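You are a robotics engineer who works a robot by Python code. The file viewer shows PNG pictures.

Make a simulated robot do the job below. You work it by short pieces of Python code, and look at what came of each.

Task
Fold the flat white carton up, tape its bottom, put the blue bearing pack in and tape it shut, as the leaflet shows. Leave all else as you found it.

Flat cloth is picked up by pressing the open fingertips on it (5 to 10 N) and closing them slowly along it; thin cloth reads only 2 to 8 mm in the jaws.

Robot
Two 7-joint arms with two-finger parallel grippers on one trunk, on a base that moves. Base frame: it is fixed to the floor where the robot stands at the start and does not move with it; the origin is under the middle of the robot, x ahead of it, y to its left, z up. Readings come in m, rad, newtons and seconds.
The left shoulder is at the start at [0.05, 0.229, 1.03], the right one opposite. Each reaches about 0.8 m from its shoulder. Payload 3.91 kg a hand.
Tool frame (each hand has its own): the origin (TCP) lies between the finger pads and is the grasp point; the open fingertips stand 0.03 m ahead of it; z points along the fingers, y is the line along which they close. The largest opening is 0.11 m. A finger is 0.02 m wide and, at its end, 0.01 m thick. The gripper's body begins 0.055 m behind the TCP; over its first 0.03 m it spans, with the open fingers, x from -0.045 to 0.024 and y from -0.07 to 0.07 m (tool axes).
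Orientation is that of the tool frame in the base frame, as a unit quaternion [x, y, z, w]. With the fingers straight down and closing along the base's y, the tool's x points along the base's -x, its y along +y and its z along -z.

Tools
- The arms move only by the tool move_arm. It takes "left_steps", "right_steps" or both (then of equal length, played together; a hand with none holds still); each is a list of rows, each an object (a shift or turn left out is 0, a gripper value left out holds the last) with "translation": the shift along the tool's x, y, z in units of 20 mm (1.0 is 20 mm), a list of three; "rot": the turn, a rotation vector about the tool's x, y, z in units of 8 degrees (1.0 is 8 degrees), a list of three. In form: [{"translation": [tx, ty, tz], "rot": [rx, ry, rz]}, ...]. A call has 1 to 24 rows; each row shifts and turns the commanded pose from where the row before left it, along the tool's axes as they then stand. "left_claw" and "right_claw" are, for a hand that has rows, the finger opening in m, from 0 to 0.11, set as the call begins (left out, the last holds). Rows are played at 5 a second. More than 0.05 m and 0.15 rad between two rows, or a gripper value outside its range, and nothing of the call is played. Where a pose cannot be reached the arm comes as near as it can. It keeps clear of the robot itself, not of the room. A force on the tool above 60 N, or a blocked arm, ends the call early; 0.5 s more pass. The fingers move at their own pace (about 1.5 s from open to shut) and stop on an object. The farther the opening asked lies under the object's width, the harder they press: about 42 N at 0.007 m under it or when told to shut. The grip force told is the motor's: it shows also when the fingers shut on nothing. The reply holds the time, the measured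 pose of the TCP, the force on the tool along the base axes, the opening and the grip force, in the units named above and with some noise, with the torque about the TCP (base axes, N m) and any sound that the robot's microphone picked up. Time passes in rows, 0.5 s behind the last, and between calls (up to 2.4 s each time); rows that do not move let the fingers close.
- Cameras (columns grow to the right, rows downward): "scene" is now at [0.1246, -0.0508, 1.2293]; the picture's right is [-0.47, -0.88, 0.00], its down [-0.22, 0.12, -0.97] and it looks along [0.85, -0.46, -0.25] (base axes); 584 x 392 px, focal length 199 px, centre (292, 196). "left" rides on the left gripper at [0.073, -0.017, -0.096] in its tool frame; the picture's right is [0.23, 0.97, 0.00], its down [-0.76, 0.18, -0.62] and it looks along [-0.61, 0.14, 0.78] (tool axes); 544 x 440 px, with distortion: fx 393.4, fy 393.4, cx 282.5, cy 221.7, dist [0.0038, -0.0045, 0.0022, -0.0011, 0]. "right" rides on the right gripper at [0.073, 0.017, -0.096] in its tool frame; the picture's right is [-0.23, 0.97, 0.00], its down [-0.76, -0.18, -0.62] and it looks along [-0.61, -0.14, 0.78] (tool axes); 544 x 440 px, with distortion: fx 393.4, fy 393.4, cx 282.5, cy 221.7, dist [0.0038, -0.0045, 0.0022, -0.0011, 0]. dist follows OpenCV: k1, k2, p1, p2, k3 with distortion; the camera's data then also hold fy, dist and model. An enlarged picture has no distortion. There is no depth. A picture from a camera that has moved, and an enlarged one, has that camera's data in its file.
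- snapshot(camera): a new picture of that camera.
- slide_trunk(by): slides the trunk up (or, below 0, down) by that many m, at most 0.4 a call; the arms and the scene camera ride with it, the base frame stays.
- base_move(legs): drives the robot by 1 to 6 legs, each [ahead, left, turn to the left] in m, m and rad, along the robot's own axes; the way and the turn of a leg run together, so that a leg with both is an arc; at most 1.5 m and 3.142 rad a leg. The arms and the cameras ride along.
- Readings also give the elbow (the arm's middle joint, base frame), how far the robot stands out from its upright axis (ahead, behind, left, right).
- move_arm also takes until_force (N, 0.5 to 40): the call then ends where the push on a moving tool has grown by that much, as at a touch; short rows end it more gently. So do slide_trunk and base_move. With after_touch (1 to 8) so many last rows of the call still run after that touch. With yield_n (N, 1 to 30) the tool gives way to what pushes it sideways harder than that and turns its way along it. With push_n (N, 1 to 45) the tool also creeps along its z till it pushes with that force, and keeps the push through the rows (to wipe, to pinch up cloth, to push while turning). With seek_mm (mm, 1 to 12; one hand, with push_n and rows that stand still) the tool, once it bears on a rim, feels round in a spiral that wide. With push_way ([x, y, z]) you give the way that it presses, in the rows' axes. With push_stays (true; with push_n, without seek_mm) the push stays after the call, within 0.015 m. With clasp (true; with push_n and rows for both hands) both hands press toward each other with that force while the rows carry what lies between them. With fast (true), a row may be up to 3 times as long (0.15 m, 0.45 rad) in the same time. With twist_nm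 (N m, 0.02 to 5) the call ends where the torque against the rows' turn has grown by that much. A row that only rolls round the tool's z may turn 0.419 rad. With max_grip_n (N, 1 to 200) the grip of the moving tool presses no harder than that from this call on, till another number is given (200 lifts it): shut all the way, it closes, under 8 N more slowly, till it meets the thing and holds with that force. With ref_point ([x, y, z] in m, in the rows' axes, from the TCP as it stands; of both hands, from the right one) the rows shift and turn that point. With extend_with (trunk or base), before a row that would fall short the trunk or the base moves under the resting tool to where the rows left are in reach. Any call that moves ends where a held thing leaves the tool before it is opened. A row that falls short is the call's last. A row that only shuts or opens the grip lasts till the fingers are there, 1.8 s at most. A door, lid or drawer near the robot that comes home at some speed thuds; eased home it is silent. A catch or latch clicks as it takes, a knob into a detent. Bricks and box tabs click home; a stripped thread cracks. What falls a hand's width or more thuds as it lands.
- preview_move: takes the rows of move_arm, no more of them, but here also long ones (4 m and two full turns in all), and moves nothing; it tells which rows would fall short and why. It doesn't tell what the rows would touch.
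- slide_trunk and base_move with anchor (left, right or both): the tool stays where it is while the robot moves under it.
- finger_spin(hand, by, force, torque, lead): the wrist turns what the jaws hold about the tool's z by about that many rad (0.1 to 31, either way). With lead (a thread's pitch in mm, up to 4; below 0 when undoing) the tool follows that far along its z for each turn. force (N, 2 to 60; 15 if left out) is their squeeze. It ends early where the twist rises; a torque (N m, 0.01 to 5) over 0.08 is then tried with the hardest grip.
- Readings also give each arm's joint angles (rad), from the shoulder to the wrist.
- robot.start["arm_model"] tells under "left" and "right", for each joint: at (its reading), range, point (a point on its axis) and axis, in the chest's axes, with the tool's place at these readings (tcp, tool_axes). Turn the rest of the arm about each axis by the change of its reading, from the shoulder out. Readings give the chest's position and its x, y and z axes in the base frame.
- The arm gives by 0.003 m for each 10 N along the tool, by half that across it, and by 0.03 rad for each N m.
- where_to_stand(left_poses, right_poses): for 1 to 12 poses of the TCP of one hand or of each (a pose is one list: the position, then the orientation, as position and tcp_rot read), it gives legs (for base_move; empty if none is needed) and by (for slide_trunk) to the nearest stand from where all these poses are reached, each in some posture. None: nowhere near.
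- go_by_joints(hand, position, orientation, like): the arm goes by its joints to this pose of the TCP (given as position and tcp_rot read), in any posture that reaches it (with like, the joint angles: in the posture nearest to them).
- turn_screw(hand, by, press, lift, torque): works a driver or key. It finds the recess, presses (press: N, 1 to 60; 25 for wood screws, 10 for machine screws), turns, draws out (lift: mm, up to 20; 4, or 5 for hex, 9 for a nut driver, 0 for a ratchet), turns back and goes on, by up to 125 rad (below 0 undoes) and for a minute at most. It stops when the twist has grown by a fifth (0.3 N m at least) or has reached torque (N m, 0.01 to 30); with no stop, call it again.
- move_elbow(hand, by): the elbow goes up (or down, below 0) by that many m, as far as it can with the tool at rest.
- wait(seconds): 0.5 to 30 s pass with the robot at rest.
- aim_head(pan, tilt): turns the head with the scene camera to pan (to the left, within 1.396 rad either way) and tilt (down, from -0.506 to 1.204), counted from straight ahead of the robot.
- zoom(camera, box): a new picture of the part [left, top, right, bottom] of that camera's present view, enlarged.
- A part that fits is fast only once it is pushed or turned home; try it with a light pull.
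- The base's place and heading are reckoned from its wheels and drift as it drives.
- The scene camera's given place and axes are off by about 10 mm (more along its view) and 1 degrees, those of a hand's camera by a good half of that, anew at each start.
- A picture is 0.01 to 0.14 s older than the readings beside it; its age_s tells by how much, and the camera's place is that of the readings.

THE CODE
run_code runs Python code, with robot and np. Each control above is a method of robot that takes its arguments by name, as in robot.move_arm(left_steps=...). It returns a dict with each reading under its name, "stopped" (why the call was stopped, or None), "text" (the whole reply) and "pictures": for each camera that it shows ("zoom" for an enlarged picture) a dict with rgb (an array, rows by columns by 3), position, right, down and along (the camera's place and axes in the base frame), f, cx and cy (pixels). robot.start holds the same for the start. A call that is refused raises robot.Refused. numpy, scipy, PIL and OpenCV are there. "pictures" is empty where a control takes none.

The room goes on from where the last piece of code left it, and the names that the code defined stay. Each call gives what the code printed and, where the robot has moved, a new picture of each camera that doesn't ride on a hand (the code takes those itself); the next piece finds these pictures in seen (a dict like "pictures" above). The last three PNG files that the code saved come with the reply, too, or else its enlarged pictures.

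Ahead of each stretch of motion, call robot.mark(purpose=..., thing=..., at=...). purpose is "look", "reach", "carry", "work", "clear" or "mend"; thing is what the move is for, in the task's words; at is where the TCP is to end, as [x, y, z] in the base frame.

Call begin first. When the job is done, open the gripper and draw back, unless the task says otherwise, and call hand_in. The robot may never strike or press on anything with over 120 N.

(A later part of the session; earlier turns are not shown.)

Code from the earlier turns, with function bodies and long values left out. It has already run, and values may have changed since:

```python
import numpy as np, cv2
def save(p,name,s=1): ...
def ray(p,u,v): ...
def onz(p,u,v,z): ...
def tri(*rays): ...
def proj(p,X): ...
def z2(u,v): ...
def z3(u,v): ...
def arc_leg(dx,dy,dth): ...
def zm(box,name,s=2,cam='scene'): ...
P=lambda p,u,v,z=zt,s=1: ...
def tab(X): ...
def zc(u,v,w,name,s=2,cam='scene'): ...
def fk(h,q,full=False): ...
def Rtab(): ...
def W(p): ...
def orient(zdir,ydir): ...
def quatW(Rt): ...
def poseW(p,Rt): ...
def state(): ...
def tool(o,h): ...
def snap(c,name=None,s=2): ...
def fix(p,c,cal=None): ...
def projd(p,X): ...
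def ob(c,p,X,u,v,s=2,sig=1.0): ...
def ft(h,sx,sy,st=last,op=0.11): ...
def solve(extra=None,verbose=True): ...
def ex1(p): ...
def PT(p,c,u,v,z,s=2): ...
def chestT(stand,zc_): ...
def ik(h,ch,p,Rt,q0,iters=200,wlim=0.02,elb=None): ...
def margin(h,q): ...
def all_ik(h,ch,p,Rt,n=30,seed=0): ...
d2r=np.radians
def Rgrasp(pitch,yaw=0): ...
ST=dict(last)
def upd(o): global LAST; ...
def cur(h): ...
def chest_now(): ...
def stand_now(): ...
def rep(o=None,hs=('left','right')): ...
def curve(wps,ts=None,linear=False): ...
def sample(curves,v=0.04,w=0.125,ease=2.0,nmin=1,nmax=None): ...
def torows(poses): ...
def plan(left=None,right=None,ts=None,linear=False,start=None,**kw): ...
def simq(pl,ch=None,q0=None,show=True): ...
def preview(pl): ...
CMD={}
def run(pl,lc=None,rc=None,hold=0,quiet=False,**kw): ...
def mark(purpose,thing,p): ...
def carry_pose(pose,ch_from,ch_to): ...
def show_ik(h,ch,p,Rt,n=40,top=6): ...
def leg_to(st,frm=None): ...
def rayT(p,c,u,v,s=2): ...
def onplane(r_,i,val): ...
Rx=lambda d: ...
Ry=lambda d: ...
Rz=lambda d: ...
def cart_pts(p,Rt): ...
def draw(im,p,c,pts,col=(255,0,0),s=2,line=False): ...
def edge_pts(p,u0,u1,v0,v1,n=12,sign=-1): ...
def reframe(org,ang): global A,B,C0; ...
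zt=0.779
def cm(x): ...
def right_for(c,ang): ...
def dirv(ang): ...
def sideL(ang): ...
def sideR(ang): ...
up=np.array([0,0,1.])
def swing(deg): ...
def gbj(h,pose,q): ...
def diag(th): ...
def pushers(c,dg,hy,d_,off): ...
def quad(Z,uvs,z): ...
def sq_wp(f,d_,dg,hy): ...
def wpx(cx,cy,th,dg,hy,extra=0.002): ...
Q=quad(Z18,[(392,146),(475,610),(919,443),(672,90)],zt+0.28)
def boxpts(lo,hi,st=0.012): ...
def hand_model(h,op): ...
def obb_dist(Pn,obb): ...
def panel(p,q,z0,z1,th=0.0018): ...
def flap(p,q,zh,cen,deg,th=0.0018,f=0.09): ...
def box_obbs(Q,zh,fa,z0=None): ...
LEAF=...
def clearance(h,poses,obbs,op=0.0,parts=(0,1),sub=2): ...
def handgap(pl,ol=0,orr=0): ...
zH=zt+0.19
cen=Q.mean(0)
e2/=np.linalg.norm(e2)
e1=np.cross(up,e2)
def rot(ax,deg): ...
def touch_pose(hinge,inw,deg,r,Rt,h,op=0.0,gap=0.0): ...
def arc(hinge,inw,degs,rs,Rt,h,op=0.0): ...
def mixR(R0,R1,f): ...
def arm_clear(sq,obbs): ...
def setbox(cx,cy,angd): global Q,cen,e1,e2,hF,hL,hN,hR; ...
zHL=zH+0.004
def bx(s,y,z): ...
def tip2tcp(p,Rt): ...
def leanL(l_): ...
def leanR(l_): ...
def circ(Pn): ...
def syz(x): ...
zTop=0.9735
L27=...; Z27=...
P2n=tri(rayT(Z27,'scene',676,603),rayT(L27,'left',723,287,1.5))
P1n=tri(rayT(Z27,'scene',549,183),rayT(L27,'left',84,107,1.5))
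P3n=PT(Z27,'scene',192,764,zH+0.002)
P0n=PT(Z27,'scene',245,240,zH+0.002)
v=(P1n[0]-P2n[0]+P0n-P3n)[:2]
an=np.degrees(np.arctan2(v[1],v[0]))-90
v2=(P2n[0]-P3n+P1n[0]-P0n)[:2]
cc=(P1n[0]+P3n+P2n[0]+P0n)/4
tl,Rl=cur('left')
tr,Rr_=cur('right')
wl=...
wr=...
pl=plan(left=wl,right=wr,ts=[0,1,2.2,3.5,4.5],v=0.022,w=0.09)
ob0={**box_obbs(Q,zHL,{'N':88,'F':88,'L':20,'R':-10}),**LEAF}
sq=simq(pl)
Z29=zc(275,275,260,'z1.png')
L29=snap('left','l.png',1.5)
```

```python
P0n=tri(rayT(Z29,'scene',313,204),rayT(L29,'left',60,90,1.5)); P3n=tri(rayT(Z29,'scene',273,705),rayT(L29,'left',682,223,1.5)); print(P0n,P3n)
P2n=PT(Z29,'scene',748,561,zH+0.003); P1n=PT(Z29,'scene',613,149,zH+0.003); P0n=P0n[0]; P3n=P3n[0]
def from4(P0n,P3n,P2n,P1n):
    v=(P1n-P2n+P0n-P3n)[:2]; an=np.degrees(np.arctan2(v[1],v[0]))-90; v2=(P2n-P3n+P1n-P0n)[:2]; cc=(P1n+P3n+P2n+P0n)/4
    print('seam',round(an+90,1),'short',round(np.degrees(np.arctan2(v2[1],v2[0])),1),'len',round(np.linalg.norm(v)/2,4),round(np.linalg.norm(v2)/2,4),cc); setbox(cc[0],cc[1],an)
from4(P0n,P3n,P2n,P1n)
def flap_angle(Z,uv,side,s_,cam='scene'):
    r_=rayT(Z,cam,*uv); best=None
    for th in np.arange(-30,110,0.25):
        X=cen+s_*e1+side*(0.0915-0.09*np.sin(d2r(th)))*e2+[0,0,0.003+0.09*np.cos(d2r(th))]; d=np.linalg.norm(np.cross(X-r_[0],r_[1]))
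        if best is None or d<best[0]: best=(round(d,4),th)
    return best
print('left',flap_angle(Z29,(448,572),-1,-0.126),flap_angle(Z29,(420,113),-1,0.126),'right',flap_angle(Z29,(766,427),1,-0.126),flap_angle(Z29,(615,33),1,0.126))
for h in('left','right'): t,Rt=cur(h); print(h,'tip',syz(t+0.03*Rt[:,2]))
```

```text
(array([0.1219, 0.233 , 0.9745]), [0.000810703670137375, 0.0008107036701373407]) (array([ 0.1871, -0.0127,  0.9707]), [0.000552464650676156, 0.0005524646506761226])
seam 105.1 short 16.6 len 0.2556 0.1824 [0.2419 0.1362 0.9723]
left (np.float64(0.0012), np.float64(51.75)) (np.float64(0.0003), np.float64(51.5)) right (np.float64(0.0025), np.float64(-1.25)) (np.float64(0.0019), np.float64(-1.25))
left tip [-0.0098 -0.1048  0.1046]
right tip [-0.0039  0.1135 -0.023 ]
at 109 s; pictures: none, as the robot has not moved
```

```python
hLl=cen-0.0915*e2+[0,0,0.003]; hRl=cen+0.0915*e2+[0,0,0.003]
wl=[touch_pose(hLl,e2,51,0.064,leanL(10),'left',op=0.11,gap=0.012)]+[touch_pose(hLl,e2,t_,r_,leanL(l_),'left',op=0.11) for t_,r_,l_ in((52,0.064,10),(65,0.062,8),(78,0.06,6),(90,0.059,5))]
wl.append((wl[-1][0]+[0,0,-0.006],wl[-1][1]))
rb=tip2tcp(bx(0,0.1025,-0.02),leanR(58))
pl=plan(left=wl,right=[rb,rb],ts={'left':[0,2.5,3.3,4.3,5.3,6.3,7],'right':[0,2.5,7]},v=0.011,w=0.06,ease=1.5)
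pv=preview(pl); print(handgap(pl,0.11,0.09))
if 'every row' in pv['text']:
    mark('mend','bottom long flap of the carton',pl['left'][-1][0])
    o=run(pl,hold=2,until_force=28)
    Z30=zc(275,275,260,'z1.png'); L30=snap('left','l.png',1.5)
```

```text
preview: every row is in reach
0.08052381829556556
t 115.9 stopped: None
left [0.2074 0.1283 1.0042] z [ 0.085  0.024 -0.996] y [ 0.259 -0.966 -0.001] F [-0.2 -1.1 19.4] M [-0.2   0.09  0.03] open 0.1097 0.1
   q [1.789, 0.661, -1.84, 2.014, -1.47, 1.288, -0.002] elbow [-0.087  0.029  1.248]
right [0.3661 0.17   0.9633] z [-0.817 -0.22  -0.532] y [-0.261  0.965  0.003] F [-0.1  0.1 -0.8] M [ 0.01  0.04 -0.01] open 0.0903 0.0
   q [0.942, 0.691, -1.107, 1.628, -1.129, 1.134, -1.201] elbow [ 0.73  -0.003  1.058]
   | left_mean force: [-0.79, 0.14, 18.72]
   | right_mean force: [0.0, -0.14, -0.11]
   | left joints allow a turn about the tool's z of: [2.967, -2.967]
   | right joints allow a turn about the tool's z of: [5.061, -1.745]
   | stops so far: 2, the hardest at 66 N
   left off target [-0.6  1.3  5.4] mm [ 0.1 -0.1 -0.1] deg
   right off target [ 0.6  0.6 -1.6] mm [ 0.2 -0.1  0.1] deg
at 116 s; pictures: scene, z1.png, l.png
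```

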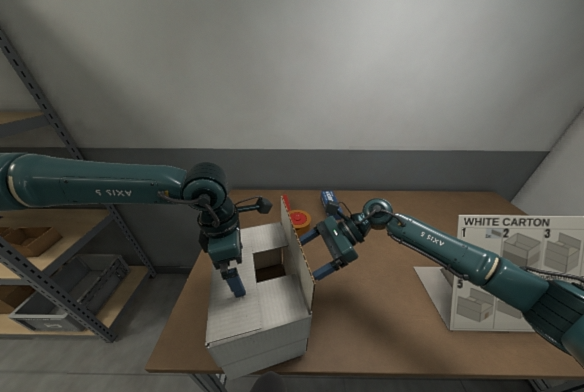

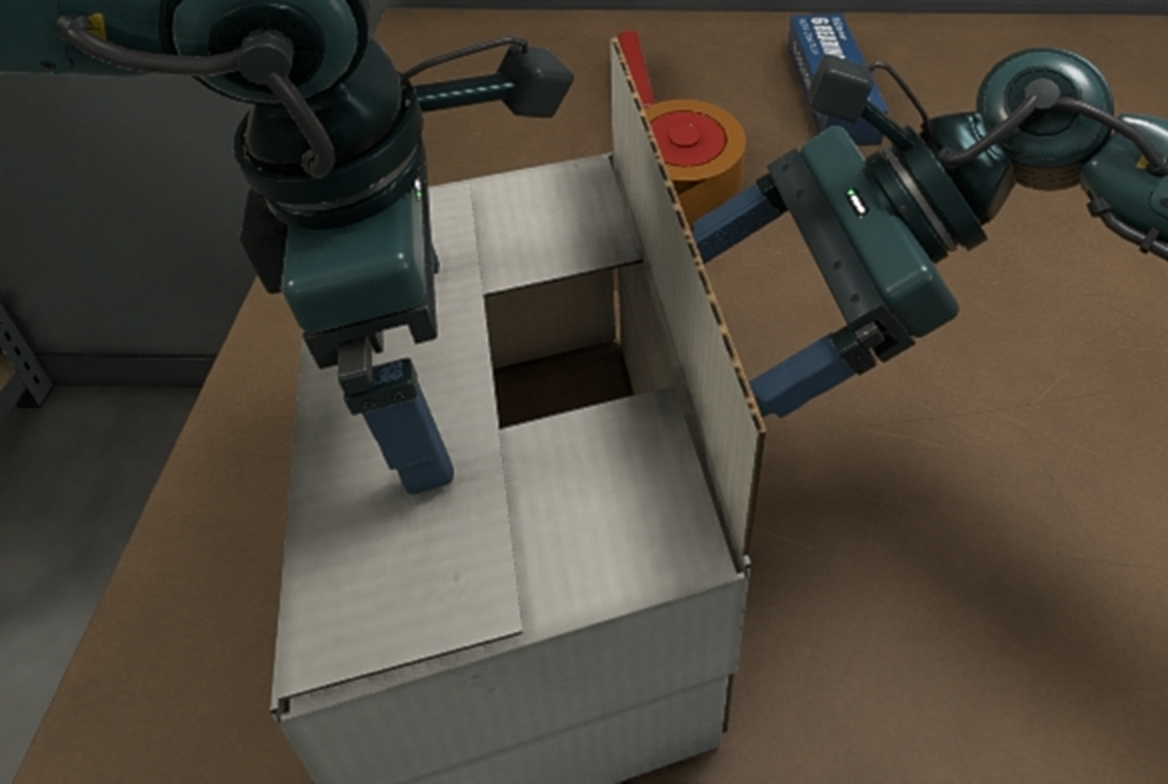

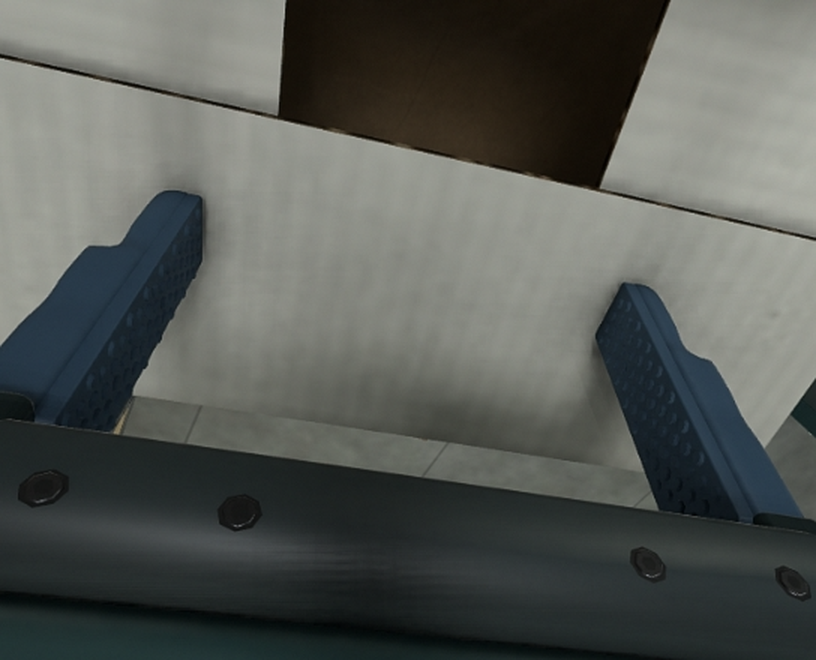

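```python
def boxT(): return cen.copy(),np.column_stack([e2,e1,up])
cl_=CMD['left']; T0=boxT(); setbox(0.345,0.156,11.0); T1=boxT()
l1=carry_pose((cl_[0]+[0,0,0.0026],cl_[1]),T0,T1)
hRl=cen+0.0915*e2+[0,0,0.003]
sR=touch_pose(hRl,-e2,0,0.075,leanR(60),'right',op=0.09,gap=0.012)
pl=plan(left=[(cl_[0]+[0,0,0.0026],cl_[1]),l1],right=[sR],start={'left':cl_},ts={'left':[0,0.12,1]},v=0.013,ease=2)
pv=preview(pl)
if 'every row' in pv['text']:
    mark('mend','white carton',l1[0])
    o=run(pl,hold=2)
    Z31=zc(305,275,260,'z1.png'); L31=snap('left','l.png',1.5); R31=snap('right','r.png',1.5)
```

```text
preview: every row is in reach
t 119.5 stopped: None
left [0.3081 0.1484 1.0032] z [ 0.08   0.016 -0.997] y [ 0.196 -0.981 -0.   ] F [-2.6 -1.2 11.7] M [-0.08  0.21  0.04] open 0.1098 0.1
   q [1.759, 0.319, -1.799, 1.754, -1.422, 1.293, 0.01] elbow [0.007 0.073 1.249]
right [0.478  0.1825 1.0631] z [-0.854 -0.163 -0.494] y [-0.185  0.983 -0.005] F [-0.3 -0.6 -0.1] M [-0.01  0.   -0.03] open 0.0903 0.0
   q [1.035, 0.958, -0.953, 1.663, -0.888, 1.321, -1.192] elbow [ 0.792 -0.04   1.108]
   | left_mean force: [-2.66, 2.44, 11.98]
   | right_mean force: [0.12, 0.21, 0.12]
   | left joints allow a turn about the tool's z of: [2.967, -3.491]
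   | right joints allow a turn about the tool's z of: [4.887, -1.92]
   | stops so far: 2, the hardest at 66 N
   left off target [-2.4 -0.9  1.8] mm [-0.1  0.3  0.3] deg
   right off target [-0.9  0.5  1.1] mm [-0.3  0.3 -0.3] deg
at 120 s; pictures: scene, z1.png, l.png, r.png
```

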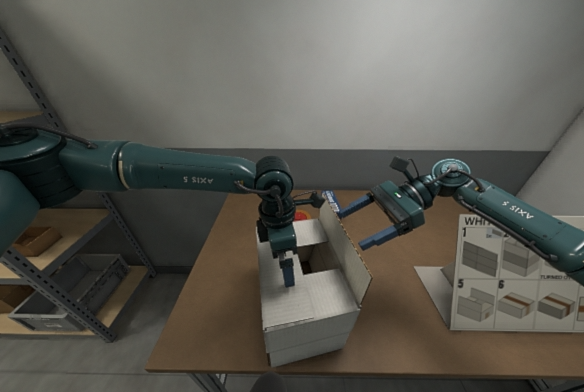

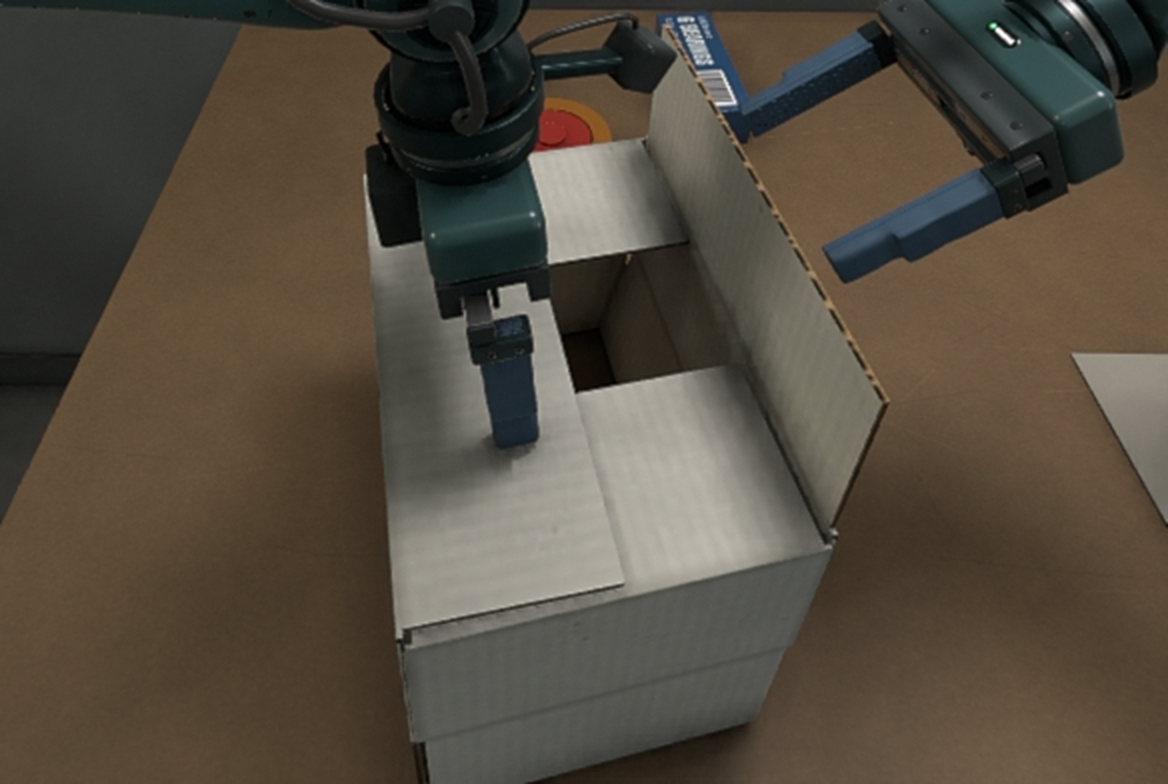

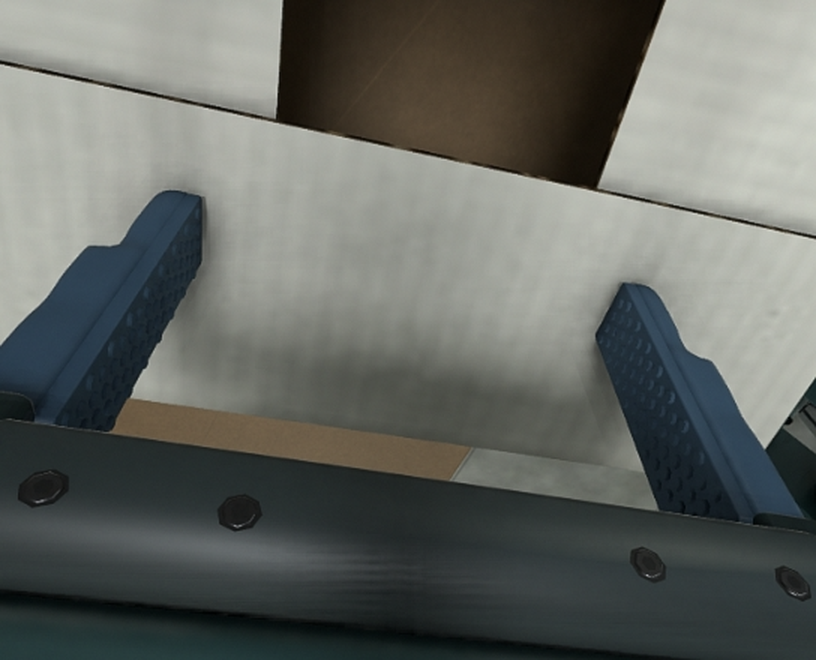

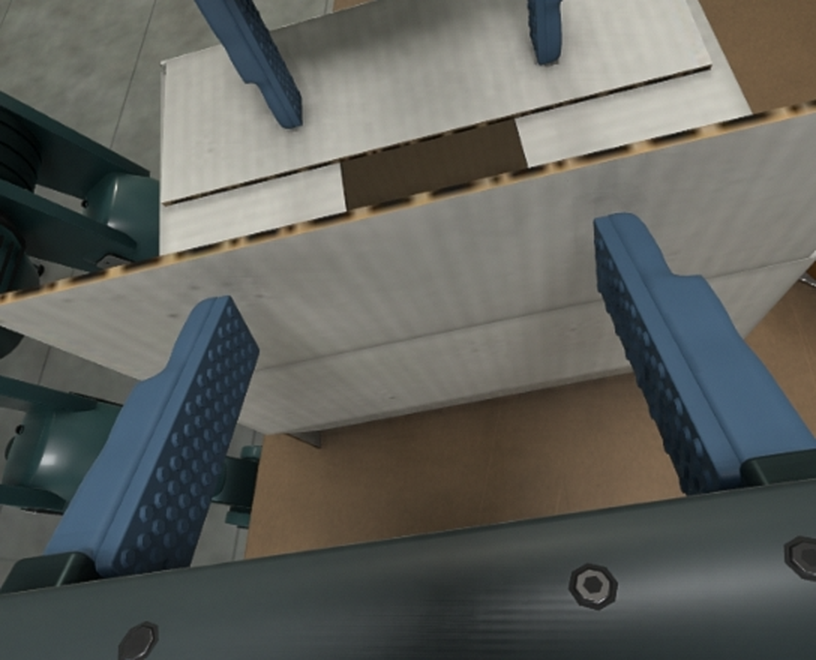

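```python
from4(PT(Z31,'scene',366,176,zH+.003),PT(Z31,'scene',400,641,zH+.003),PT(Z31,'scene',834,534,zH+.003),PT(Z31,'scene',645,140,zH+.003))
print('lower flap edge',syz(PT(Z31,'scene',600,330,zt)),syz(PT(Z31,'scene',612,383,zt)),syz(PT(R31,'right',322,447,zt,1.5)))
hRl=cen+0.0915*e2+[0,0,0.003]
cl_=CMD['left']; lp=(cl_[0]+[0,0,-0.0022],cl_[1])
dg_=np.linspace(0,90,10); rs_=np.linspace(0.075,0.060,10)
wr=arc(hRl,-e2,dg_,rs_,leanR(60),'right',0.09); wr.append((wr[-1][0]+[0,0,-0.005],wr[-1][1]))
pl=plan(left=[lp,lp],right=wr,start={'left':cl_},ts={'left':[0,0.08,1]},v=0.008,ease=1)
pv=preview(pl); print(handgap(pl,0.11,0.09))
if 'every row' in pv['text']:
    mark('work','bottom long flap of the carton',pl['right'][-1][0])
    o=run(pl,hold=2,until_force=13)
    Z32=zc(305,275,260,'z1.png'); L32=snap('left','l.png',1.5); R32=snap('right','r.png',1.5)
```

```text
seam 102.0 short 12.4 len 0.2565 0.1804 [0.3416 0.1549 0.972 ]
lower flap edge [ 0.1305  0.0706 -0.19  ] [ 0.0844  0.0669 -0.19  ] [-0.1269  0.0818 -0.19  ]
preview: every row is in reach
0.013528743402622629
t 125.0 stopped: None
left [0.31   0.1498 1.0029] z [ 0.08   0.016 -0.997] y [ 0.196 -0.981 -0.   ] F [-1.8 -1.2 11.5] M [-0.05  0.17  0.05] open 0.1098 0.1
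   q [1.758, 0.318, -1.799, 1.751, -1.422, 1.292, 0.01] elbow [0.007 0.073 1.248]
right [0.3975 0.1655 0.9951] z [-0.848 -0.181 -0.498] y [-0.209  0.978  0.001] F [0.1 0.7 5.9] M [-0.1   0.11 -0.01] open 0.0903 0.1
   q [0.937, 0.806, -1.045, 1.712, -1.051, 1.136, -1.176] elbow [ 0.757 -0.026  1.071]
   | left_mean force: [-1.42, 2.07, 12.65]
   | right_mean force: [0.08, 0.17, 5.68]
   | left joints allow a turn about the tool's z of: [2.967, -3.491]
   | right joints allow a turn about the tool's z of: [5.061, -1.92]
   | stops so far: 2, the hardest at 66 N
   left off target [-0.5  0.5  3.7] mm [-0.1  0.3  0.3] deg
   right off target [-0.3 -1.3  2.4] mm [0.  0.1 0.1] deg
at 125 s; pictures: scene, z1.png, l.png, r.png
```

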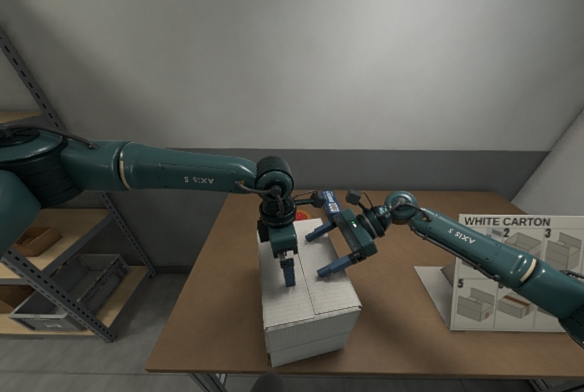

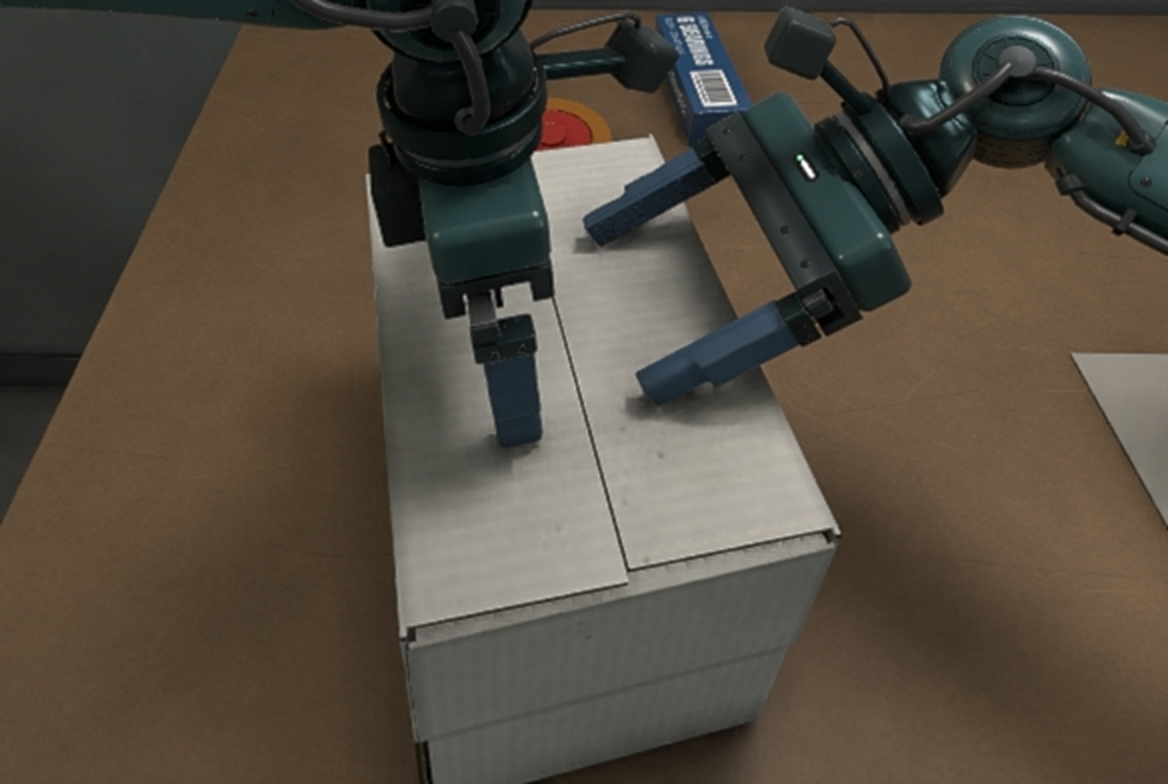

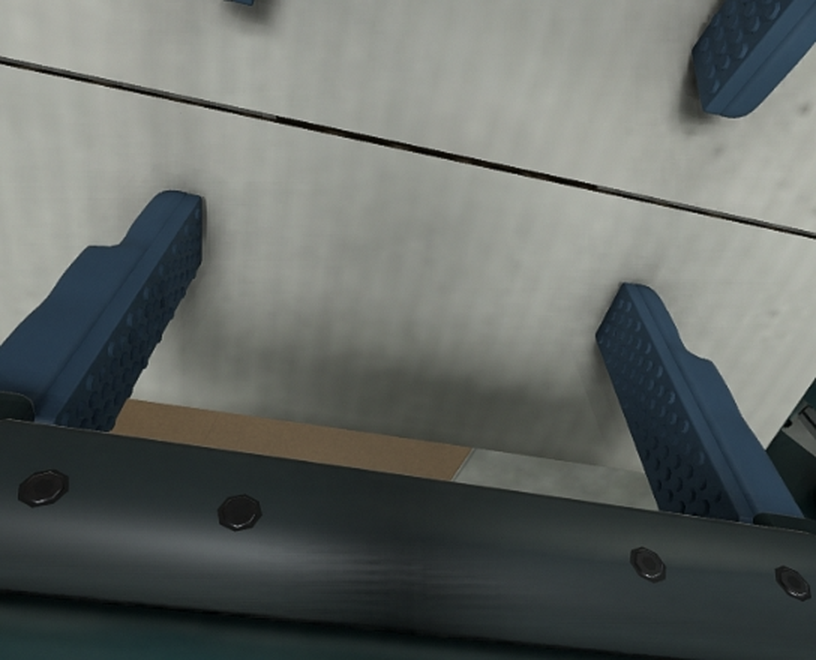

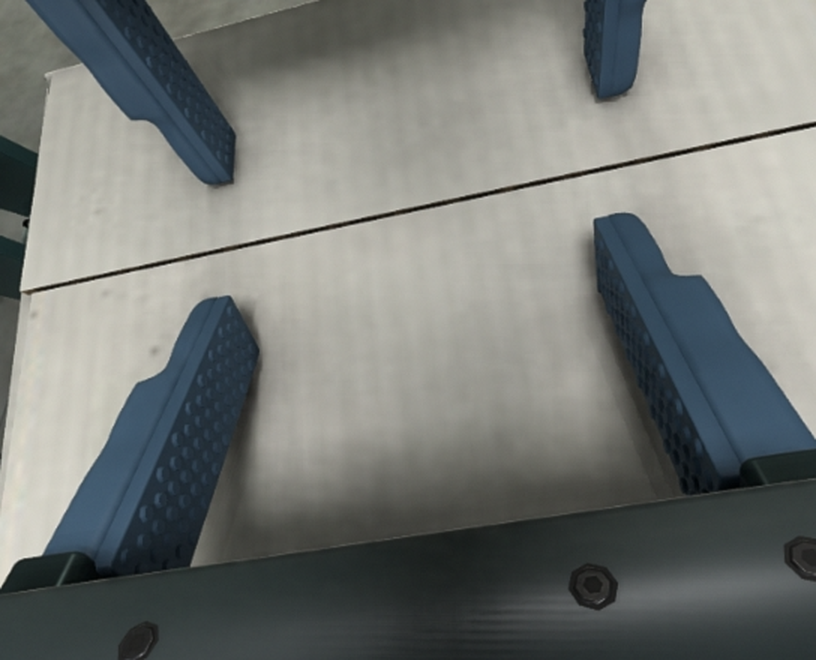

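```python
from4(PT(Z32,'scene',368,176,zH+.003),PT(Z32,'scene',402,640,zH+.003),PT(Z32,'scene',840,534,zH+.003),PT(Z32,'scene',653,137,zH+.003))
G0=np.array([0.3053,0.3442,0.810]); hd=dirv(99.2)
def grip_in_gun(beta,d=0.034):
    z=np.sin(d2r(beta))*hd-np.cos(d2r(beta))*up; x=np.cos(d2r(beta))*hd+np.sin(d2r(beta))*up
    return np.array([0.0047,0.163,0.007])+d*hd,np.column_stack([x,np.cross(z,x),z])
gp,gR=grip_in_gun(25)
th_=np.linspace(0,2*np.pi,28,endpoint=False)
GUN={'roller':np.array([[0.012*np.cos(t),0.012*np.sin(t),z] for t in th_ for z in(-0.027,0,0.027)]),
     'roll':np.array([[0.042+0.053*np.cos(t),0.114+0.053*np.sin(t),z] for t in th_ for z in(-0.028,0,0.028)]),
     'blade':np.array([[0.0236,0.0155,z] for z in(-0.027,0,0.027)]),
     'handle':np.array([np.array([0.0047,0.163,z])+d*hd+w*dirv(9.2) for d in np.linspace(0,0.125,8) for w in(-0.011,0.011) for z in(-0.012,0.021)])}
def gunpose(s_,z_,gam,y_=0.0):
    g=d2r(gam); Rg_=np.column_stack([-np.sin(g)*e1+np.cos(g)*up,np.cos(g)*e1+np.sin(g)*up,-e2])
    return np.array([cen[0],cen[1],zTop])+s_*e1+y_*e2+z_*up,Rg_
def hand_of(gpose): return gpose[0]+gpose[1]@gp,gpose[1]@gR
pick=hand_of((G0,np.eye(3))); print(pick)
obF={**box_obbs(Q,zHL,{'N':88,'F':88,'L':50,'R':50}),**LEAF}
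for st in((0.30,-0.255,-45),(0.27,-0.255,-45),(0.30,-0.245,-50),(0.27,-0.25,-38)):
    ch=chestT((st[0],st[1],d2r(st[2])),1.194); print(st)
    for seed in([1.2,0.3,-1.5,0.7,-1.5,0.5,-1.5],):
        q,e,ps=ik('left',ch,*pick,seed); print('  ',q.round(2),round(e,4),ps[3].round(3),'reach',np.linalg.norm(ps[5]-ps[1]).round(3),arm_clear({'left':[(q,e,ps)]},obF))
keys={'start':gunpose(-0.145,-0.052,100),'edge1':gunpose(-0.14,0.01,100),'mid':gunpose(-0.02,0.012,95),'mid2':gunpose(0.06,0.012,65),'edge2':gunpose(0.135,0.01,42),'end':gunpose(0.144,-0.055,38),'cut':gunpose(0.150,-0.065,72)}
RH1=orient(-up,e2)   # jaws across the seam, camera on the far side
RH2=rot(e1,12)@orient(-up,-e1)
print(RH1[:,0],RH2[:,0],RH2[:,2])
for st,zc_ in(((0.18,-0.27,-22),1.194),((0.20,-0.26,-18),1.194),((0.16,-0.27,-26),1.194)):
    ch=chestT((st[0],st[1],d2r(st[2])),zc_); print(st); q=[0.9,0.9,-1.2,2.0,-0.4,0.8,-1.8]
    for k,gpz in keys.items():
        q,e,ps=ik('left',ch,*hand_of(gpz),q); Pn=gpz[0]+np.vstack(list(GUN.values()))@gpz[1].T
        print('  ',k,q.round(2),round(e,4),'elb',ps[3].round(2),'reach',np.linalg.norm(ps[5]-ps[1]).round(3),'gun-body',np.linalg.norm((Pn-ch[0])[:,:2],axis=1).min().round(3))
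    for n,ps_ in(('H1',tip2tcp(bx(0.08,0,0.004),RH1)),('H2',tip2tcp(bx(0.0,0.068,0.004),RH2))):
        q,e,ps=ik('right',ch,*ps_,[1.5,0.4,-1.5,1.4,-1.6,1.6,1.0 if n=='H1' else 2.3]); print('  ',n,q.round(2),round(e,4),ps[3].round(2),np.linalg.norm(ps[5]-ps[1]).round(3))
```

```text
seam 101.5 short 12.6 len 0.2576 0.1837 [0.344  0.1556 0.972 ]
(array([0.3046, 0.5408, 0.817 ]), array([[-0.1449,  0.9871, -0.0676],
       [ 0.8946,  0.1599,  0.4172],
       [ 0.4226, -0.    , -0.9063]]))
(0.3, -0.255, -45)
   [ 0.94  0.84 -1.06  0.81 -2.26  1.04  1.  ] 0.0 [0.149 0.227 1.073] reach 0.576 {('left', 'wL'): (0.025, 0), ('left', 'fL'): (0.018, 0), ('left', 'wF'): (0.024, 0), ('left', 'fF'): (0.024, 0)}
(0.27, -0.255, -45)
   [ 0.99  0.75 -1.08  0.72 -2.28  1.05  1.  ] 0.0 [0.147 0.228 1.072] reach 0.585 {('left', 'wL'): (0.025, 0), ('left', 'fL'): (0.018, 0), ('left', 'wF'): (0.024, 0), ('left', 'fF'): (0.024, 0)}
(0.3, -0.245, -50)
   [ 0.79  1.02 -0.96  1.   -2.25  1.06  1.1 ] 0.0 [0.13  0.244 1.077] reach 0.554 {('left', 'wL'): (0.036, 0), ('left', 'fL'): (0.032, 0), ('left', 'wF'): (0.035, 0), ('left', 'fF'): (0.036, 0)}
(0.27, -0.25, -38)
   [ 1.12  0.51 -1.2   0.47 -2.23  0.99  0.91] 0.0 [0.172 0.214 1.079] reach 0.602 {('left', 'wL'): (0.022, 0), ('left', 'fL'): (0.007, 0), ('left', 'wF'): (0.021, 0), ('left', 'fF'): (0.021, 0)}
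[-0.1996  0.9799  0.    ] [ 0.9585  0.1953 -0.2079] [-0.2037 -0.0415 -0.9781]
(0.18, -0.27, -22)
   start [ 0.15  0.3  -1.02  2.31 -0.78 -0.2  -2.14] 0.0 elb [-0.06 -0.06  0.9 ] reach 0.282 gun-body 0.251
   edge1 [ 0.52  0.35 -1.16  2.42 -0.66 -0.54 -2.03] 0.0 elb [-0.04  0.04  0.94] reach 0.253 gun-body 0.254
   mid [ 0.58  0.57 -0.85  2.24 -0.55 -0.23 -1.7 ] 0.0 elb [-0.1   0.07  0.98] reach 0.303 gun-body 0.339
   mid2 [ 0.67  0.61 -0.68  1.84 -0.28 -0.04 -1.31] 0.0 elb [-0.1   0.09  1.  ] reach 0.402 gun-body 0.457
   edge2 [ 0.89  0.61 -0.81  1.34 -0.06  0.17 -1.05] 0.0 elb [-0.09  0.12  1.04] reach 0.503 gun-body 0.552
   end [ 0.8   0.51 -0.75  1.13 -0.08  0.33 -1.1 ] 0.0 elb [-0.06  0.11  1.01] reach 0.537 gun-body 0.561
   cut [ 0.63  0.49 -0.57  1.44 -0.3   0.38 -1.52] 0.0 elb [-0.07  0.08  0.98] reach 0.484 gun-body 0.524
   H1 [ 1.59 -0.03 -1.6   1.04 -1.54  1.55  0.48] 0.0 [ 0.5  -0.01  1.2 ] 0.55
   H2 [ 1.52  0.4  -1.52  1.41 -1.43  1.51  2.  ] 0.0 [ 0.62 -0.08  1.18] 0.49
(0.2, -0.26, -18)
   start [ 0.15  0.33 -1.06  2.34 -0.77 -0.19 -2.14] 0.0 elb [-0.06 -0.06  0.9 ] reach 0.275 gun-body 0.23
   edge1 [ 0.53  0.36 -1.21  2.45 -0.66 -0.53 -2.02] 0.0 elb [-0.04  0.04  0.94] reach 0.245 gun-body 0.232
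   mid [ 0.6   0.56 -0.89  2.25 -0.54 -0.21 -1.69] 0.0 elb [-0.1   0.06  0.98] reach 0.299 gun-body 0.321
   mid2 [ 0.7   0.6  -0.73  1.84 -0.27 -0.02 -1.3 ] 0.0 elb [-0.1   0.08  1.  ] reach 0.401 gun-body 0.442
   edge2 [ 0.91  0.58 -0.86  1.34 -0.06  0.19 -1.04] 0.0 elb [-0.08  0.12  1.04] reach 0.504 gun-body 0.539
   end [ 0.83  0.48 -0.81  1.12 -0.07  0.35 -1.08] 0.0 elb [-0.06  0.11  1.01] reach 0.538 gun-body 0.547
   cut [ 0.66  0.48 -0.63  1.44 -0.28  0.4  -1.51] 0.0 elb [-0.07  0.07  0.98] reach 0.484 gun-body 0.51
   H1 [ 1.59  0.07 -1.6   1.19 -1.54  1.55  0.6 ] 0.0 [0.53 0.01 1.2 ] 0.528
   H2 [ 1.52  0.5  -1.51  1.56 -1.44  1.49  2.11] 0.0 [ 0.64 -0.06  1.18] 0.462
(0.16, -0.27, -26)
   start [ 0.13  0.27 -0.99  2.3  -0.81 -0.23 -2.15] 0.0 elb [-0.06 -0.05  0.89] reach 0.287 gun-body 0.266
   edge1 [ 0.5   0.33 -1.14  2.4  -0.69 -0.58 -2.05] 0.0 elb [-0.03  0.05  0.94] reach 0.258 gun-body 0.269
   mid [ 0.56  0.57 -0.83  2.25 -0.56 -0.28 -1.72] 0.0 elb [-0.1   0.08  0.97] reach 0.3 gun-body 0.349
   mid2 [ 0.62  0.63 -0.63  1.87 -0.29 -0.08 -1.32] 0.0 elb [-0.11  0.1   0.99] reach 0.394 gun-body 0.463
   edge2 [ 0.83  0.65 -0.74  1.39 -0.07  0.12 -1.07] 0.0 elb [-0.1   0.13  1.03] reach 0.494 gun-body 0.557
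   end [ 0.74  0.55 -0.67  1.19 -0.09  0.28 -1.11] 0.0 elb [-0.07  0.12  1.  ] reach 0.528 gun-body 0.565
   cut [ 0.58  0.51 -0.5   1.49 -0.33  0.34 -1.51] 0.0 elb [-0.08  0.09  0.97] reach 0.476 gun-body 0.529
   H1 [ 1.58 -0.1  -1.6   0.94 -1.55  1.56  0.38] 0.0 [ 0.48 -0.03  1.2 ] 0.563
   H2 [ 1.53  0.32 -1.52  1.31 -1.42  1.53  1.9 ] 0.0 [ 0.59 -0.09  1.18] 0.508
at 125 s; pictures: none, as the robot has not moved
```

```python
import inspect
names=[n for n,v in globals().items() if inspect.isfunction(v)]
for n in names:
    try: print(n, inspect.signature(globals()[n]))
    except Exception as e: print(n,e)
print(ST.keys())
print(CMD)
print(G0,hd,grip_in_gun,gp,gR,GUN)
print(keys)
print(RH1,RH2,pick)
p=snap('scene','s.png',2)
```

```text
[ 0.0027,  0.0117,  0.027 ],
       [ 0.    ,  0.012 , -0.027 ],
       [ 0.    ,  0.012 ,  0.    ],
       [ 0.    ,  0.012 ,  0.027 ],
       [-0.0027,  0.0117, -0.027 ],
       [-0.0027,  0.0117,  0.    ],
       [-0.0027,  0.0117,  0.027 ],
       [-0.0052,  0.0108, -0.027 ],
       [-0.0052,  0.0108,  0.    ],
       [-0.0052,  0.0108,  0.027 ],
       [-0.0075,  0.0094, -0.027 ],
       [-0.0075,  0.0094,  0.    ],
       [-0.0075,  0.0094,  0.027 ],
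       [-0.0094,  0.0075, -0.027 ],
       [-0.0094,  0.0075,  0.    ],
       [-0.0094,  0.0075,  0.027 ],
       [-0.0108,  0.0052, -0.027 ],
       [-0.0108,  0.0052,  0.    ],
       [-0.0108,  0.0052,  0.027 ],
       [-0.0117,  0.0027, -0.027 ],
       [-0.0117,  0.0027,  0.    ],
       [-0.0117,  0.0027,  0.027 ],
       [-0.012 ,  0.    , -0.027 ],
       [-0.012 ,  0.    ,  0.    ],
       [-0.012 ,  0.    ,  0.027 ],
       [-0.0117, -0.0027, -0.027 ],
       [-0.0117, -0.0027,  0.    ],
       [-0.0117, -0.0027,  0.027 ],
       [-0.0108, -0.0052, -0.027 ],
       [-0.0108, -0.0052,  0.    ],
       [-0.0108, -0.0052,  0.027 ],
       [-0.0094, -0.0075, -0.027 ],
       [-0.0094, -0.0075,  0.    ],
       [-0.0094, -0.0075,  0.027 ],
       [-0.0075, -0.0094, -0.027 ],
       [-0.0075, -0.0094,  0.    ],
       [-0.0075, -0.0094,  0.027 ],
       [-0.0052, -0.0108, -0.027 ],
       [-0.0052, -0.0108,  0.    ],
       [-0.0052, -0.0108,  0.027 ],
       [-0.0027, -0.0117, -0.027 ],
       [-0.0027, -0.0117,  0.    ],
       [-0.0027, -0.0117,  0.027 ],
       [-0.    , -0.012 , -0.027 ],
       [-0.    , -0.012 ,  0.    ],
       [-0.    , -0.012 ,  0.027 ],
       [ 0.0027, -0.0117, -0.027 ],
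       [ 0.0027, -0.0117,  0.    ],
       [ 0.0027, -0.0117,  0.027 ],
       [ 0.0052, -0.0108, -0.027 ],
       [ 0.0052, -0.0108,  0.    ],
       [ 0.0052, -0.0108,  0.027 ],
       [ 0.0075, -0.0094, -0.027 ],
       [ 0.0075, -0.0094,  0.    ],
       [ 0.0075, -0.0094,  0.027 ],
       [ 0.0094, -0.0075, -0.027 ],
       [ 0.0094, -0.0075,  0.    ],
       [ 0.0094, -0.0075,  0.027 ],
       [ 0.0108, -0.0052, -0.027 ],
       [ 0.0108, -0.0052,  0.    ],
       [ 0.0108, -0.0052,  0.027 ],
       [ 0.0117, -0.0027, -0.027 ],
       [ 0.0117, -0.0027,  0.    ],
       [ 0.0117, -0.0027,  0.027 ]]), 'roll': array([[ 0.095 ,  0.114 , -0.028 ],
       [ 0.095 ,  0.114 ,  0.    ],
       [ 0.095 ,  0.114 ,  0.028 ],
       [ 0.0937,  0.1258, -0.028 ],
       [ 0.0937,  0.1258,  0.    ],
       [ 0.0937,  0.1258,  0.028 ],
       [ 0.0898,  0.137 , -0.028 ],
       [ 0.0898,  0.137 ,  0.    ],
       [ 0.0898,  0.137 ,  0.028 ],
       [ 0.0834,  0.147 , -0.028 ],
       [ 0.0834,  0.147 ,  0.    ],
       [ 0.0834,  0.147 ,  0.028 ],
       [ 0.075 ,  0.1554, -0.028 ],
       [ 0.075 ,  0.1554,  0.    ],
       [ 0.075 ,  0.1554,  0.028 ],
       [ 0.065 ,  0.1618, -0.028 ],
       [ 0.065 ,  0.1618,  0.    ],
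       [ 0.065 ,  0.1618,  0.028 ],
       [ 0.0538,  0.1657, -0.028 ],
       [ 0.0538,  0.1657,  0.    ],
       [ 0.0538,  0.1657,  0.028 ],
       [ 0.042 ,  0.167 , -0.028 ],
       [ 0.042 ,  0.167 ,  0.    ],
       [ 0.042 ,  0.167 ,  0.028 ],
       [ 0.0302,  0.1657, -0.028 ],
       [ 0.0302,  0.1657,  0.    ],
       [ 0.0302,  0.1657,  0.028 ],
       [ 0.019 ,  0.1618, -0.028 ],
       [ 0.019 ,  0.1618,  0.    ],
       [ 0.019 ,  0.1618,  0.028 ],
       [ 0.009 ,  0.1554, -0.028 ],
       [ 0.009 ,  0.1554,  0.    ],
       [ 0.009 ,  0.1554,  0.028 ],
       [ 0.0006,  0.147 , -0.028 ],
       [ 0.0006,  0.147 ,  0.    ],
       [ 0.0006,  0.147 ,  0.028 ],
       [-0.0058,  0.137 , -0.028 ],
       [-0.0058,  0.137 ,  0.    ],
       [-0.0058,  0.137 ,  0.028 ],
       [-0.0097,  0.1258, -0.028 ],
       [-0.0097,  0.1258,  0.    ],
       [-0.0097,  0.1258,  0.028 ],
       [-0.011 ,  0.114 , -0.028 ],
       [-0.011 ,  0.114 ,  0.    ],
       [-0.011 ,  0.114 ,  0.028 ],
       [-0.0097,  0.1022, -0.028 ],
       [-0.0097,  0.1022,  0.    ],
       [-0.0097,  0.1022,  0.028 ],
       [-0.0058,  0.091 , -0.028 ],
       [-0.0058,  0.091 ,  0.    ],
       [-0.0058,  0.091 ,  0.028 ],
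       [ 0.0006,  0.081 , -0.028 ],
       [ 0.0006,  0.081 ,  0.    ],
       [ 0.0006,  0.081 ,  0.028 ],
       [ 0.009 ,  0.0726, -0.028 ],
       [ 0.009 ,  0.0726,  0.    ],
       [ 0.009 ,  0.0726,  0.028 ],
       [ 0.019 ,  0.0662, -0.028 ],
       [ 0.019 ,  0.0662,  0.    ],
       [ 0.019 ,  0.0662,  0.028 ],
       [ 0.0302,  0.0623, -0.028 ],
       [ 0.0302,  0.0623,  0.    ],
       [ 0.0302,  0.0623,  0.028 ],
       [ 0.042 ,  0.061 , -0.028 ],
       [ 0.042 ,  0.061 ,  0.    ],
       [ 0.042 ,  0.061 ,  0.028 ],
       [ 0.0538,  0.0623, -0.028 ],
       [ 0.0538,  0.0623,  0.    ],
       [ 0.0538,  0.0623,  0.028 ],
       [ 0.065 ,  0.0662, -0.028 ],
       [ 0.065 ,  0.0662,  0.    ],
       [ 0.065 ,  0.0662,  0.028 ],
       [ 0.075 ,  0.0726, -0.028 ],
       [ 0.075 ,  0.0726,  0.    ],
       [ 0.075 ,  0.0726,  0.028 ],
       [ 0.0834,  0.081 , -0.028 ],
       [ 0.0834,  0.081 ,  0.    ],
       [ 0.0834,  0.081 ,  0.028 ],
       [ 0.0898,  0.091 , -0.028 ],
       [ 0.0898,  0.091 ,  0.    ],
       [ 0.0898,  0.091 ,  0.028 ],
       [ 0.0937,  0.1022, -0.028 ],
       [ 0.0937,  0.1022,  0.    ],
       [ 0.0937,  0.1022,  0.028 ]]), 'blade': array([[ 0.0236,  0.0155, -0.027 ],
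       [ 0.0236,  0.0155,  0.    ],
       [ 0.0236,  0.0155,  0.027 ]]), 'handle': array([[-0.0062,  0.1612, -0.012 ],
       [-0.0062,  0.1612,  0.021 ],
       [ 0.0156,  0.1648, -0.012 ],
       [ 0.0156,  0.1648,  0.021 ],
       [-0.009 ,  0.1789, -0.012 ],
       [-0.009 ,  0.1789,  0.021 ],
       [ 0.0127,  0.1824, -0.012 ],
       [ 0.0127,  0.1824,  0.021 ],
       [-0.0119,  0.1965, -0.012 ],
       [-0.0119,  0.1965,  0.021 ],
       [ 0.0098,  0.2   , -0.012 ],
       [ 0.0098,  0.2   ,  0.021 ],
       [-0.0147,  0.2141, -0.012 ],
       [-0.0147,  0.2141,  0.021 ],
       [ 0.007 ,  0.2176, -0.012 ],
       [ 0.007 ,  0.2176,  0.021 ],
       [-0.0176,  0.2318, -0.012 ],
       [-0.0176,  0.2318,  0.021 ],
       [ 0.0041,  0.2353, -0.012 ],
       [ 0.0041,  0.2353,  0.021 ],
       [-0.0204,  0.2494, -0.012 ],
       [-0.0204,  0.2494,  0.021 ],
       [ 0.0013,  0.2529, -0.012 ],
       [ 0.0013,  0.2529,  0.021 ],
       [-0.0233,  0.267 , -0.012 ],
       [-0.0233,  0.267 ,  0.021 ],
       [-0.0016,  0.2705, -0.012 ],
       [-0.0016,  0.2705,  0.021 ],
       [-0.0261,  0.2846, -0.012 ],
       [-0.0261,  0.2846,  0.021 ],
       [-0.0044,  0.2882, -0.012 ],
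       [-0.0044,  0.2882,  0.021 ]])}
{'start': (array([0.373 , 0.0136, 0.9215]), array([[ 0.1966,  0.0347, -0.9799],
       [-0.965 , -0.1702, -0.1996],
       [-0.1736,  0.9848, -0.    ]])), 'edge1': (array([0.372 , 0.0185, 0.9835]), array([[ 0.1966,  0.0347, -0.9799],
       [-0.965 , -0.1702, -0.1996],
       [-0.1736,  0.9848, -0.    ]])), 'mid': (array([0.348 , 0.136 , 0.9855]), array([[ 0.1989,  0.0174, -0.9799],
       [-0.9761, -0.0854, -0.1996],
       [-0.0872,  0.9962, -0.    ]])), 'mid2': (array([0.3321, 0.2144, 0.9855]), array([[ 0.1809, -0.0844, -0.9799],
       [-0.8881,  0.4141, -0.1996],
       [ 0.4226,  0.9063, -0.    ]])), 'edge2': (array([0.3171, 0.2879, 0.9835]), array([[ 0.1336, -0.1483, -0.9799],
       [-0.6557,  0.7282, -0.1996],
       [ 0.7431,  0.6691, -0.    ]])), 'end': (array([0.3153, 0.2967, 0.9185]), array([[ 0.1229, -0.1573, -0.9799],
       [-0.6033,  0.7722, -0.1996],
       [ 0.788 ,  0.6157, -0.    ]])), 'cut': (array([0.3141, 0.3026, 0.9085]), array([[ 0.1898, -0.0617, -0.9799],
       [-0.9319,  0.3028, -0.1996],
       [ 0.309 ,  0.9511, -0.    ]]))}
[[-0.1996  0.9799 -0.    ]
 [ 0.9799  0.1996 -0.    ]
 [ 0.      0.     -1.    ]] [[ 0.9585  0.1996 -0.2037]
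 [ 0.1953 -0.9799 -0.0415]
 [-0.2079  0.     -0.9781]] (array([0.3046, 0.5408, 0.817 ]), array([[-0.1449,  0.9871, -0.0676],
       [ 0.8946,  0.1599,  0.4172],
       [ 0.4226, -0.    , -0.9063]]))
at 125 s; pictures: s.png
```

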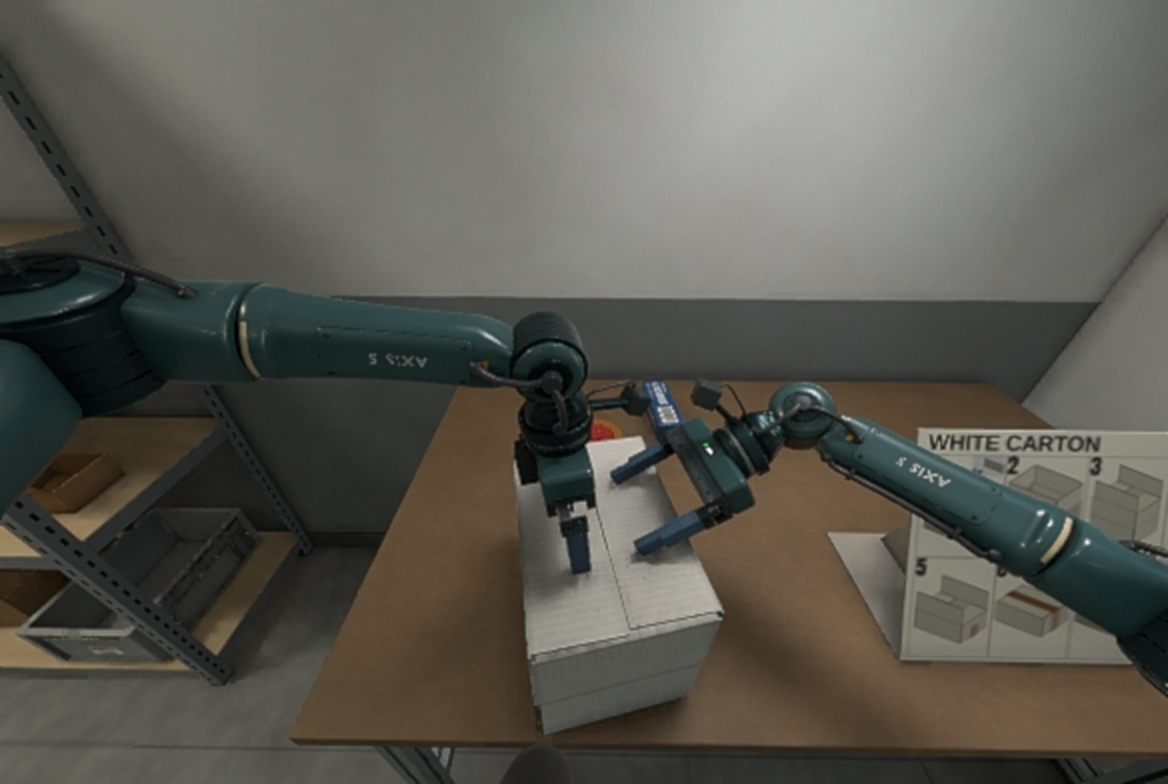

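```python
print(ST['stands out'],stand_now(),chest_now()[0])
```

```text
[0.517, 0.295, 0.365, 0.514] (np.float64(0.32309589754846896), np.float64(-0.2713553939203054), np.float64(0.011908177953246002)) [ 0.3198 -0.2683  1.1965]
at 125 s; pictures: none, as the robot has not moved
```

```python
hL=bx(0,-0.09,zH+0.003) if cen[2]==0 else None
print(cen,zH,zTop,syz(cur('left')[0]),syz(cur('right')[0]))
hL=np.array([cen[0],cen[1],zH+0.003])-0.09*e2; hR=np.array([cen[0],cen[1],zH+0.003])+0.09*e2
RL=CMD['left'][1]; RR=CMD['right'][1]
print(touch_pose(hL,e2,90,0.057,RL,'left',0.11)[0],touch_pose(hR,-e2,90,0.06,RR,'right',0.09)[0])
gst=(0.30,-0.245,d2r(-50))
def blend_stand(s0,s1,f): return tuple(np.array(s0)*(1-f)+np.array(s1)*f)
LA=(np.array([0.27,0.25,1.125]),Rz(45)@leanL(5))
wl=arc(hL,e2,[76,62,48],[0.057]*3,RL,'left',0.11)
wl+= [(wl[-1][0]+[-0.004,0.005,0.04],RL),LA]
wr=arc(hR,-e2,[76,62,48],[0.06]*3,RR,'right',0.09)
RS=(np.array([0.47,0.17,1.15]),mixR(RR,RH1,0.6))
wr+=[(wr[-1][0]+0.03*e2+0.035*up,RR),RS]
pl=plan(left=wl,right=wr,start=CMD,ts=[0,1.3,2.6,3.9,5.4,11])
sq=simq(pl)
print('handgap',handgap(pl,0.11,0.09))
OB=box_obbs(Q,zH+0.003,{'L':50,'R':50,'N':90,'F':90}); OB.update(LEAF if isinstance(LEAF,dict) else {'leaf':LEAF})
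print(arm_clear(sq,OB))
print(clearance('left',pl['left'][7:],OB,0.11),clearance('right',pl['right'][7:],OB,0.09))
# anchored turn
q=sq['left'][-1][0]; qr=sq['right'][-1][0]; s0=stand_now(); zc0=chest_now()[0][2]
for f in np.linspace(0,1,6):
    ch=chestT(blend_stand(s0,gst,f),zc0)
    q,e,ps=ik('left',ch,*LA,q,iters=40,wlim=0.01)
    pr=carry_pose(RS,chestT(s0,zc0),ch); qr,er,psr=ik('right',ch,*pr,qr,iters=40,wlim=0)
    print(round(f,1),q.round(2),round(e,4),'elb',ps[3].round(2),'| R',pr[0].round(2),psr[3].round(2),arm_clear({'left':[(q,e,ps)],'right':[(qr,er,psr)]},OB),clearance('right',[pr,pr],OB,0.1))
pre=(pick[0]-0.07*pick[1][:,2],pick[1])
pl2=plan(left=[(np.array([0.29,0.44,1.05]),mixR(LA[1],pick[1],0.8)),pre,pick],start={'left':LA},ts=[0,5,9,11.5])
sq2=simq(pl2,ch,{'left':q}); print(arm_clear(sq2,OB),clearance('left',pl2['left'],OB,0.045))
```

```text
[0.344  0.1556 0.969 ] 0.9690000000000001 0.9735 [ 0.0011 -0.0345  0.0339] [-0.001   0.0543  0.0261]
[0.3091 0.1486 1.0048] [0.3988 0.167  0.9977]
left 14 rows; max err 0.0 min margin 0.5 q end [ 1.94  0.29 -1.75  1.34 -1.25  1.51  0.43] elbow [0.016 0.061 1.302]
right 14 rows; max err 0.0 min margin 0.58 q end [ 1.7   0.94 -1.32  1.92 -1.26  1.43  0.26] elbow [ 0.785 -0.017  1.227]
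handgap 0.013528743402622629
{}
{} {}
0.0 [ 1.93  0.3  -1.74  1.34 -1.25  1.51  0.42] 0.0 elb [0.02 0.06 1.3 ] | R [0.47 0.17 1.15] [ 0.79 -0.02  1.23] {} {}
0.2 [ 1.98  0.56 -1.77  1.57 -1.28  1.52  0.56] 0.0 elb [-0.    0.09  1.3 ] | R [0.54 0.14 1.15] [ 0.82 -0.1   1.23] {} {}
0.4 [ 2.02  0.82 -1.79  1.77 -1.3   1.56  0.68] 0.0 elb [-0.02  0.13  1.29] | R [0.6  0.1  1.15] [ 0.84 -0.18  1.23] {} {}
0.6 [ 2.07  1.09 -1.79  1.95 -1.34  1.64  0.77] 0.0 elb [-0.03  0.16  1.27] | R [0.66 0.05 1.15] [ 0.84 -0.27  1.23] {} {}
0.8 [ 2.11  1.37 -1.75  2.1  -1.36  1.76  0.85] 0.0 elb [-0.02  0.18  1.23] | R [ 0.7  -0.01  1.15] [ 0.82 -0.36  1.23] {} {}
1.0 [ 2.1   1.65 -1.62  2.22 -1.37  1.92  0.89] 0.0 elb [-0.01  0.2   1.19] | R [ 0.73 -0.08  1.15] [ 0.79 -0.44  1.23] {} {}
left 14 rows; max err 0.0 min margin 0.1 q end [ 1.12  1.06 -1.58  1.   -1.99  0.9   1.21] elbow [0.139 0.26  1.122]
{} {'table': (0.007, 14.0)}
at 125 s; pictures: none, as the robot has not moved
```

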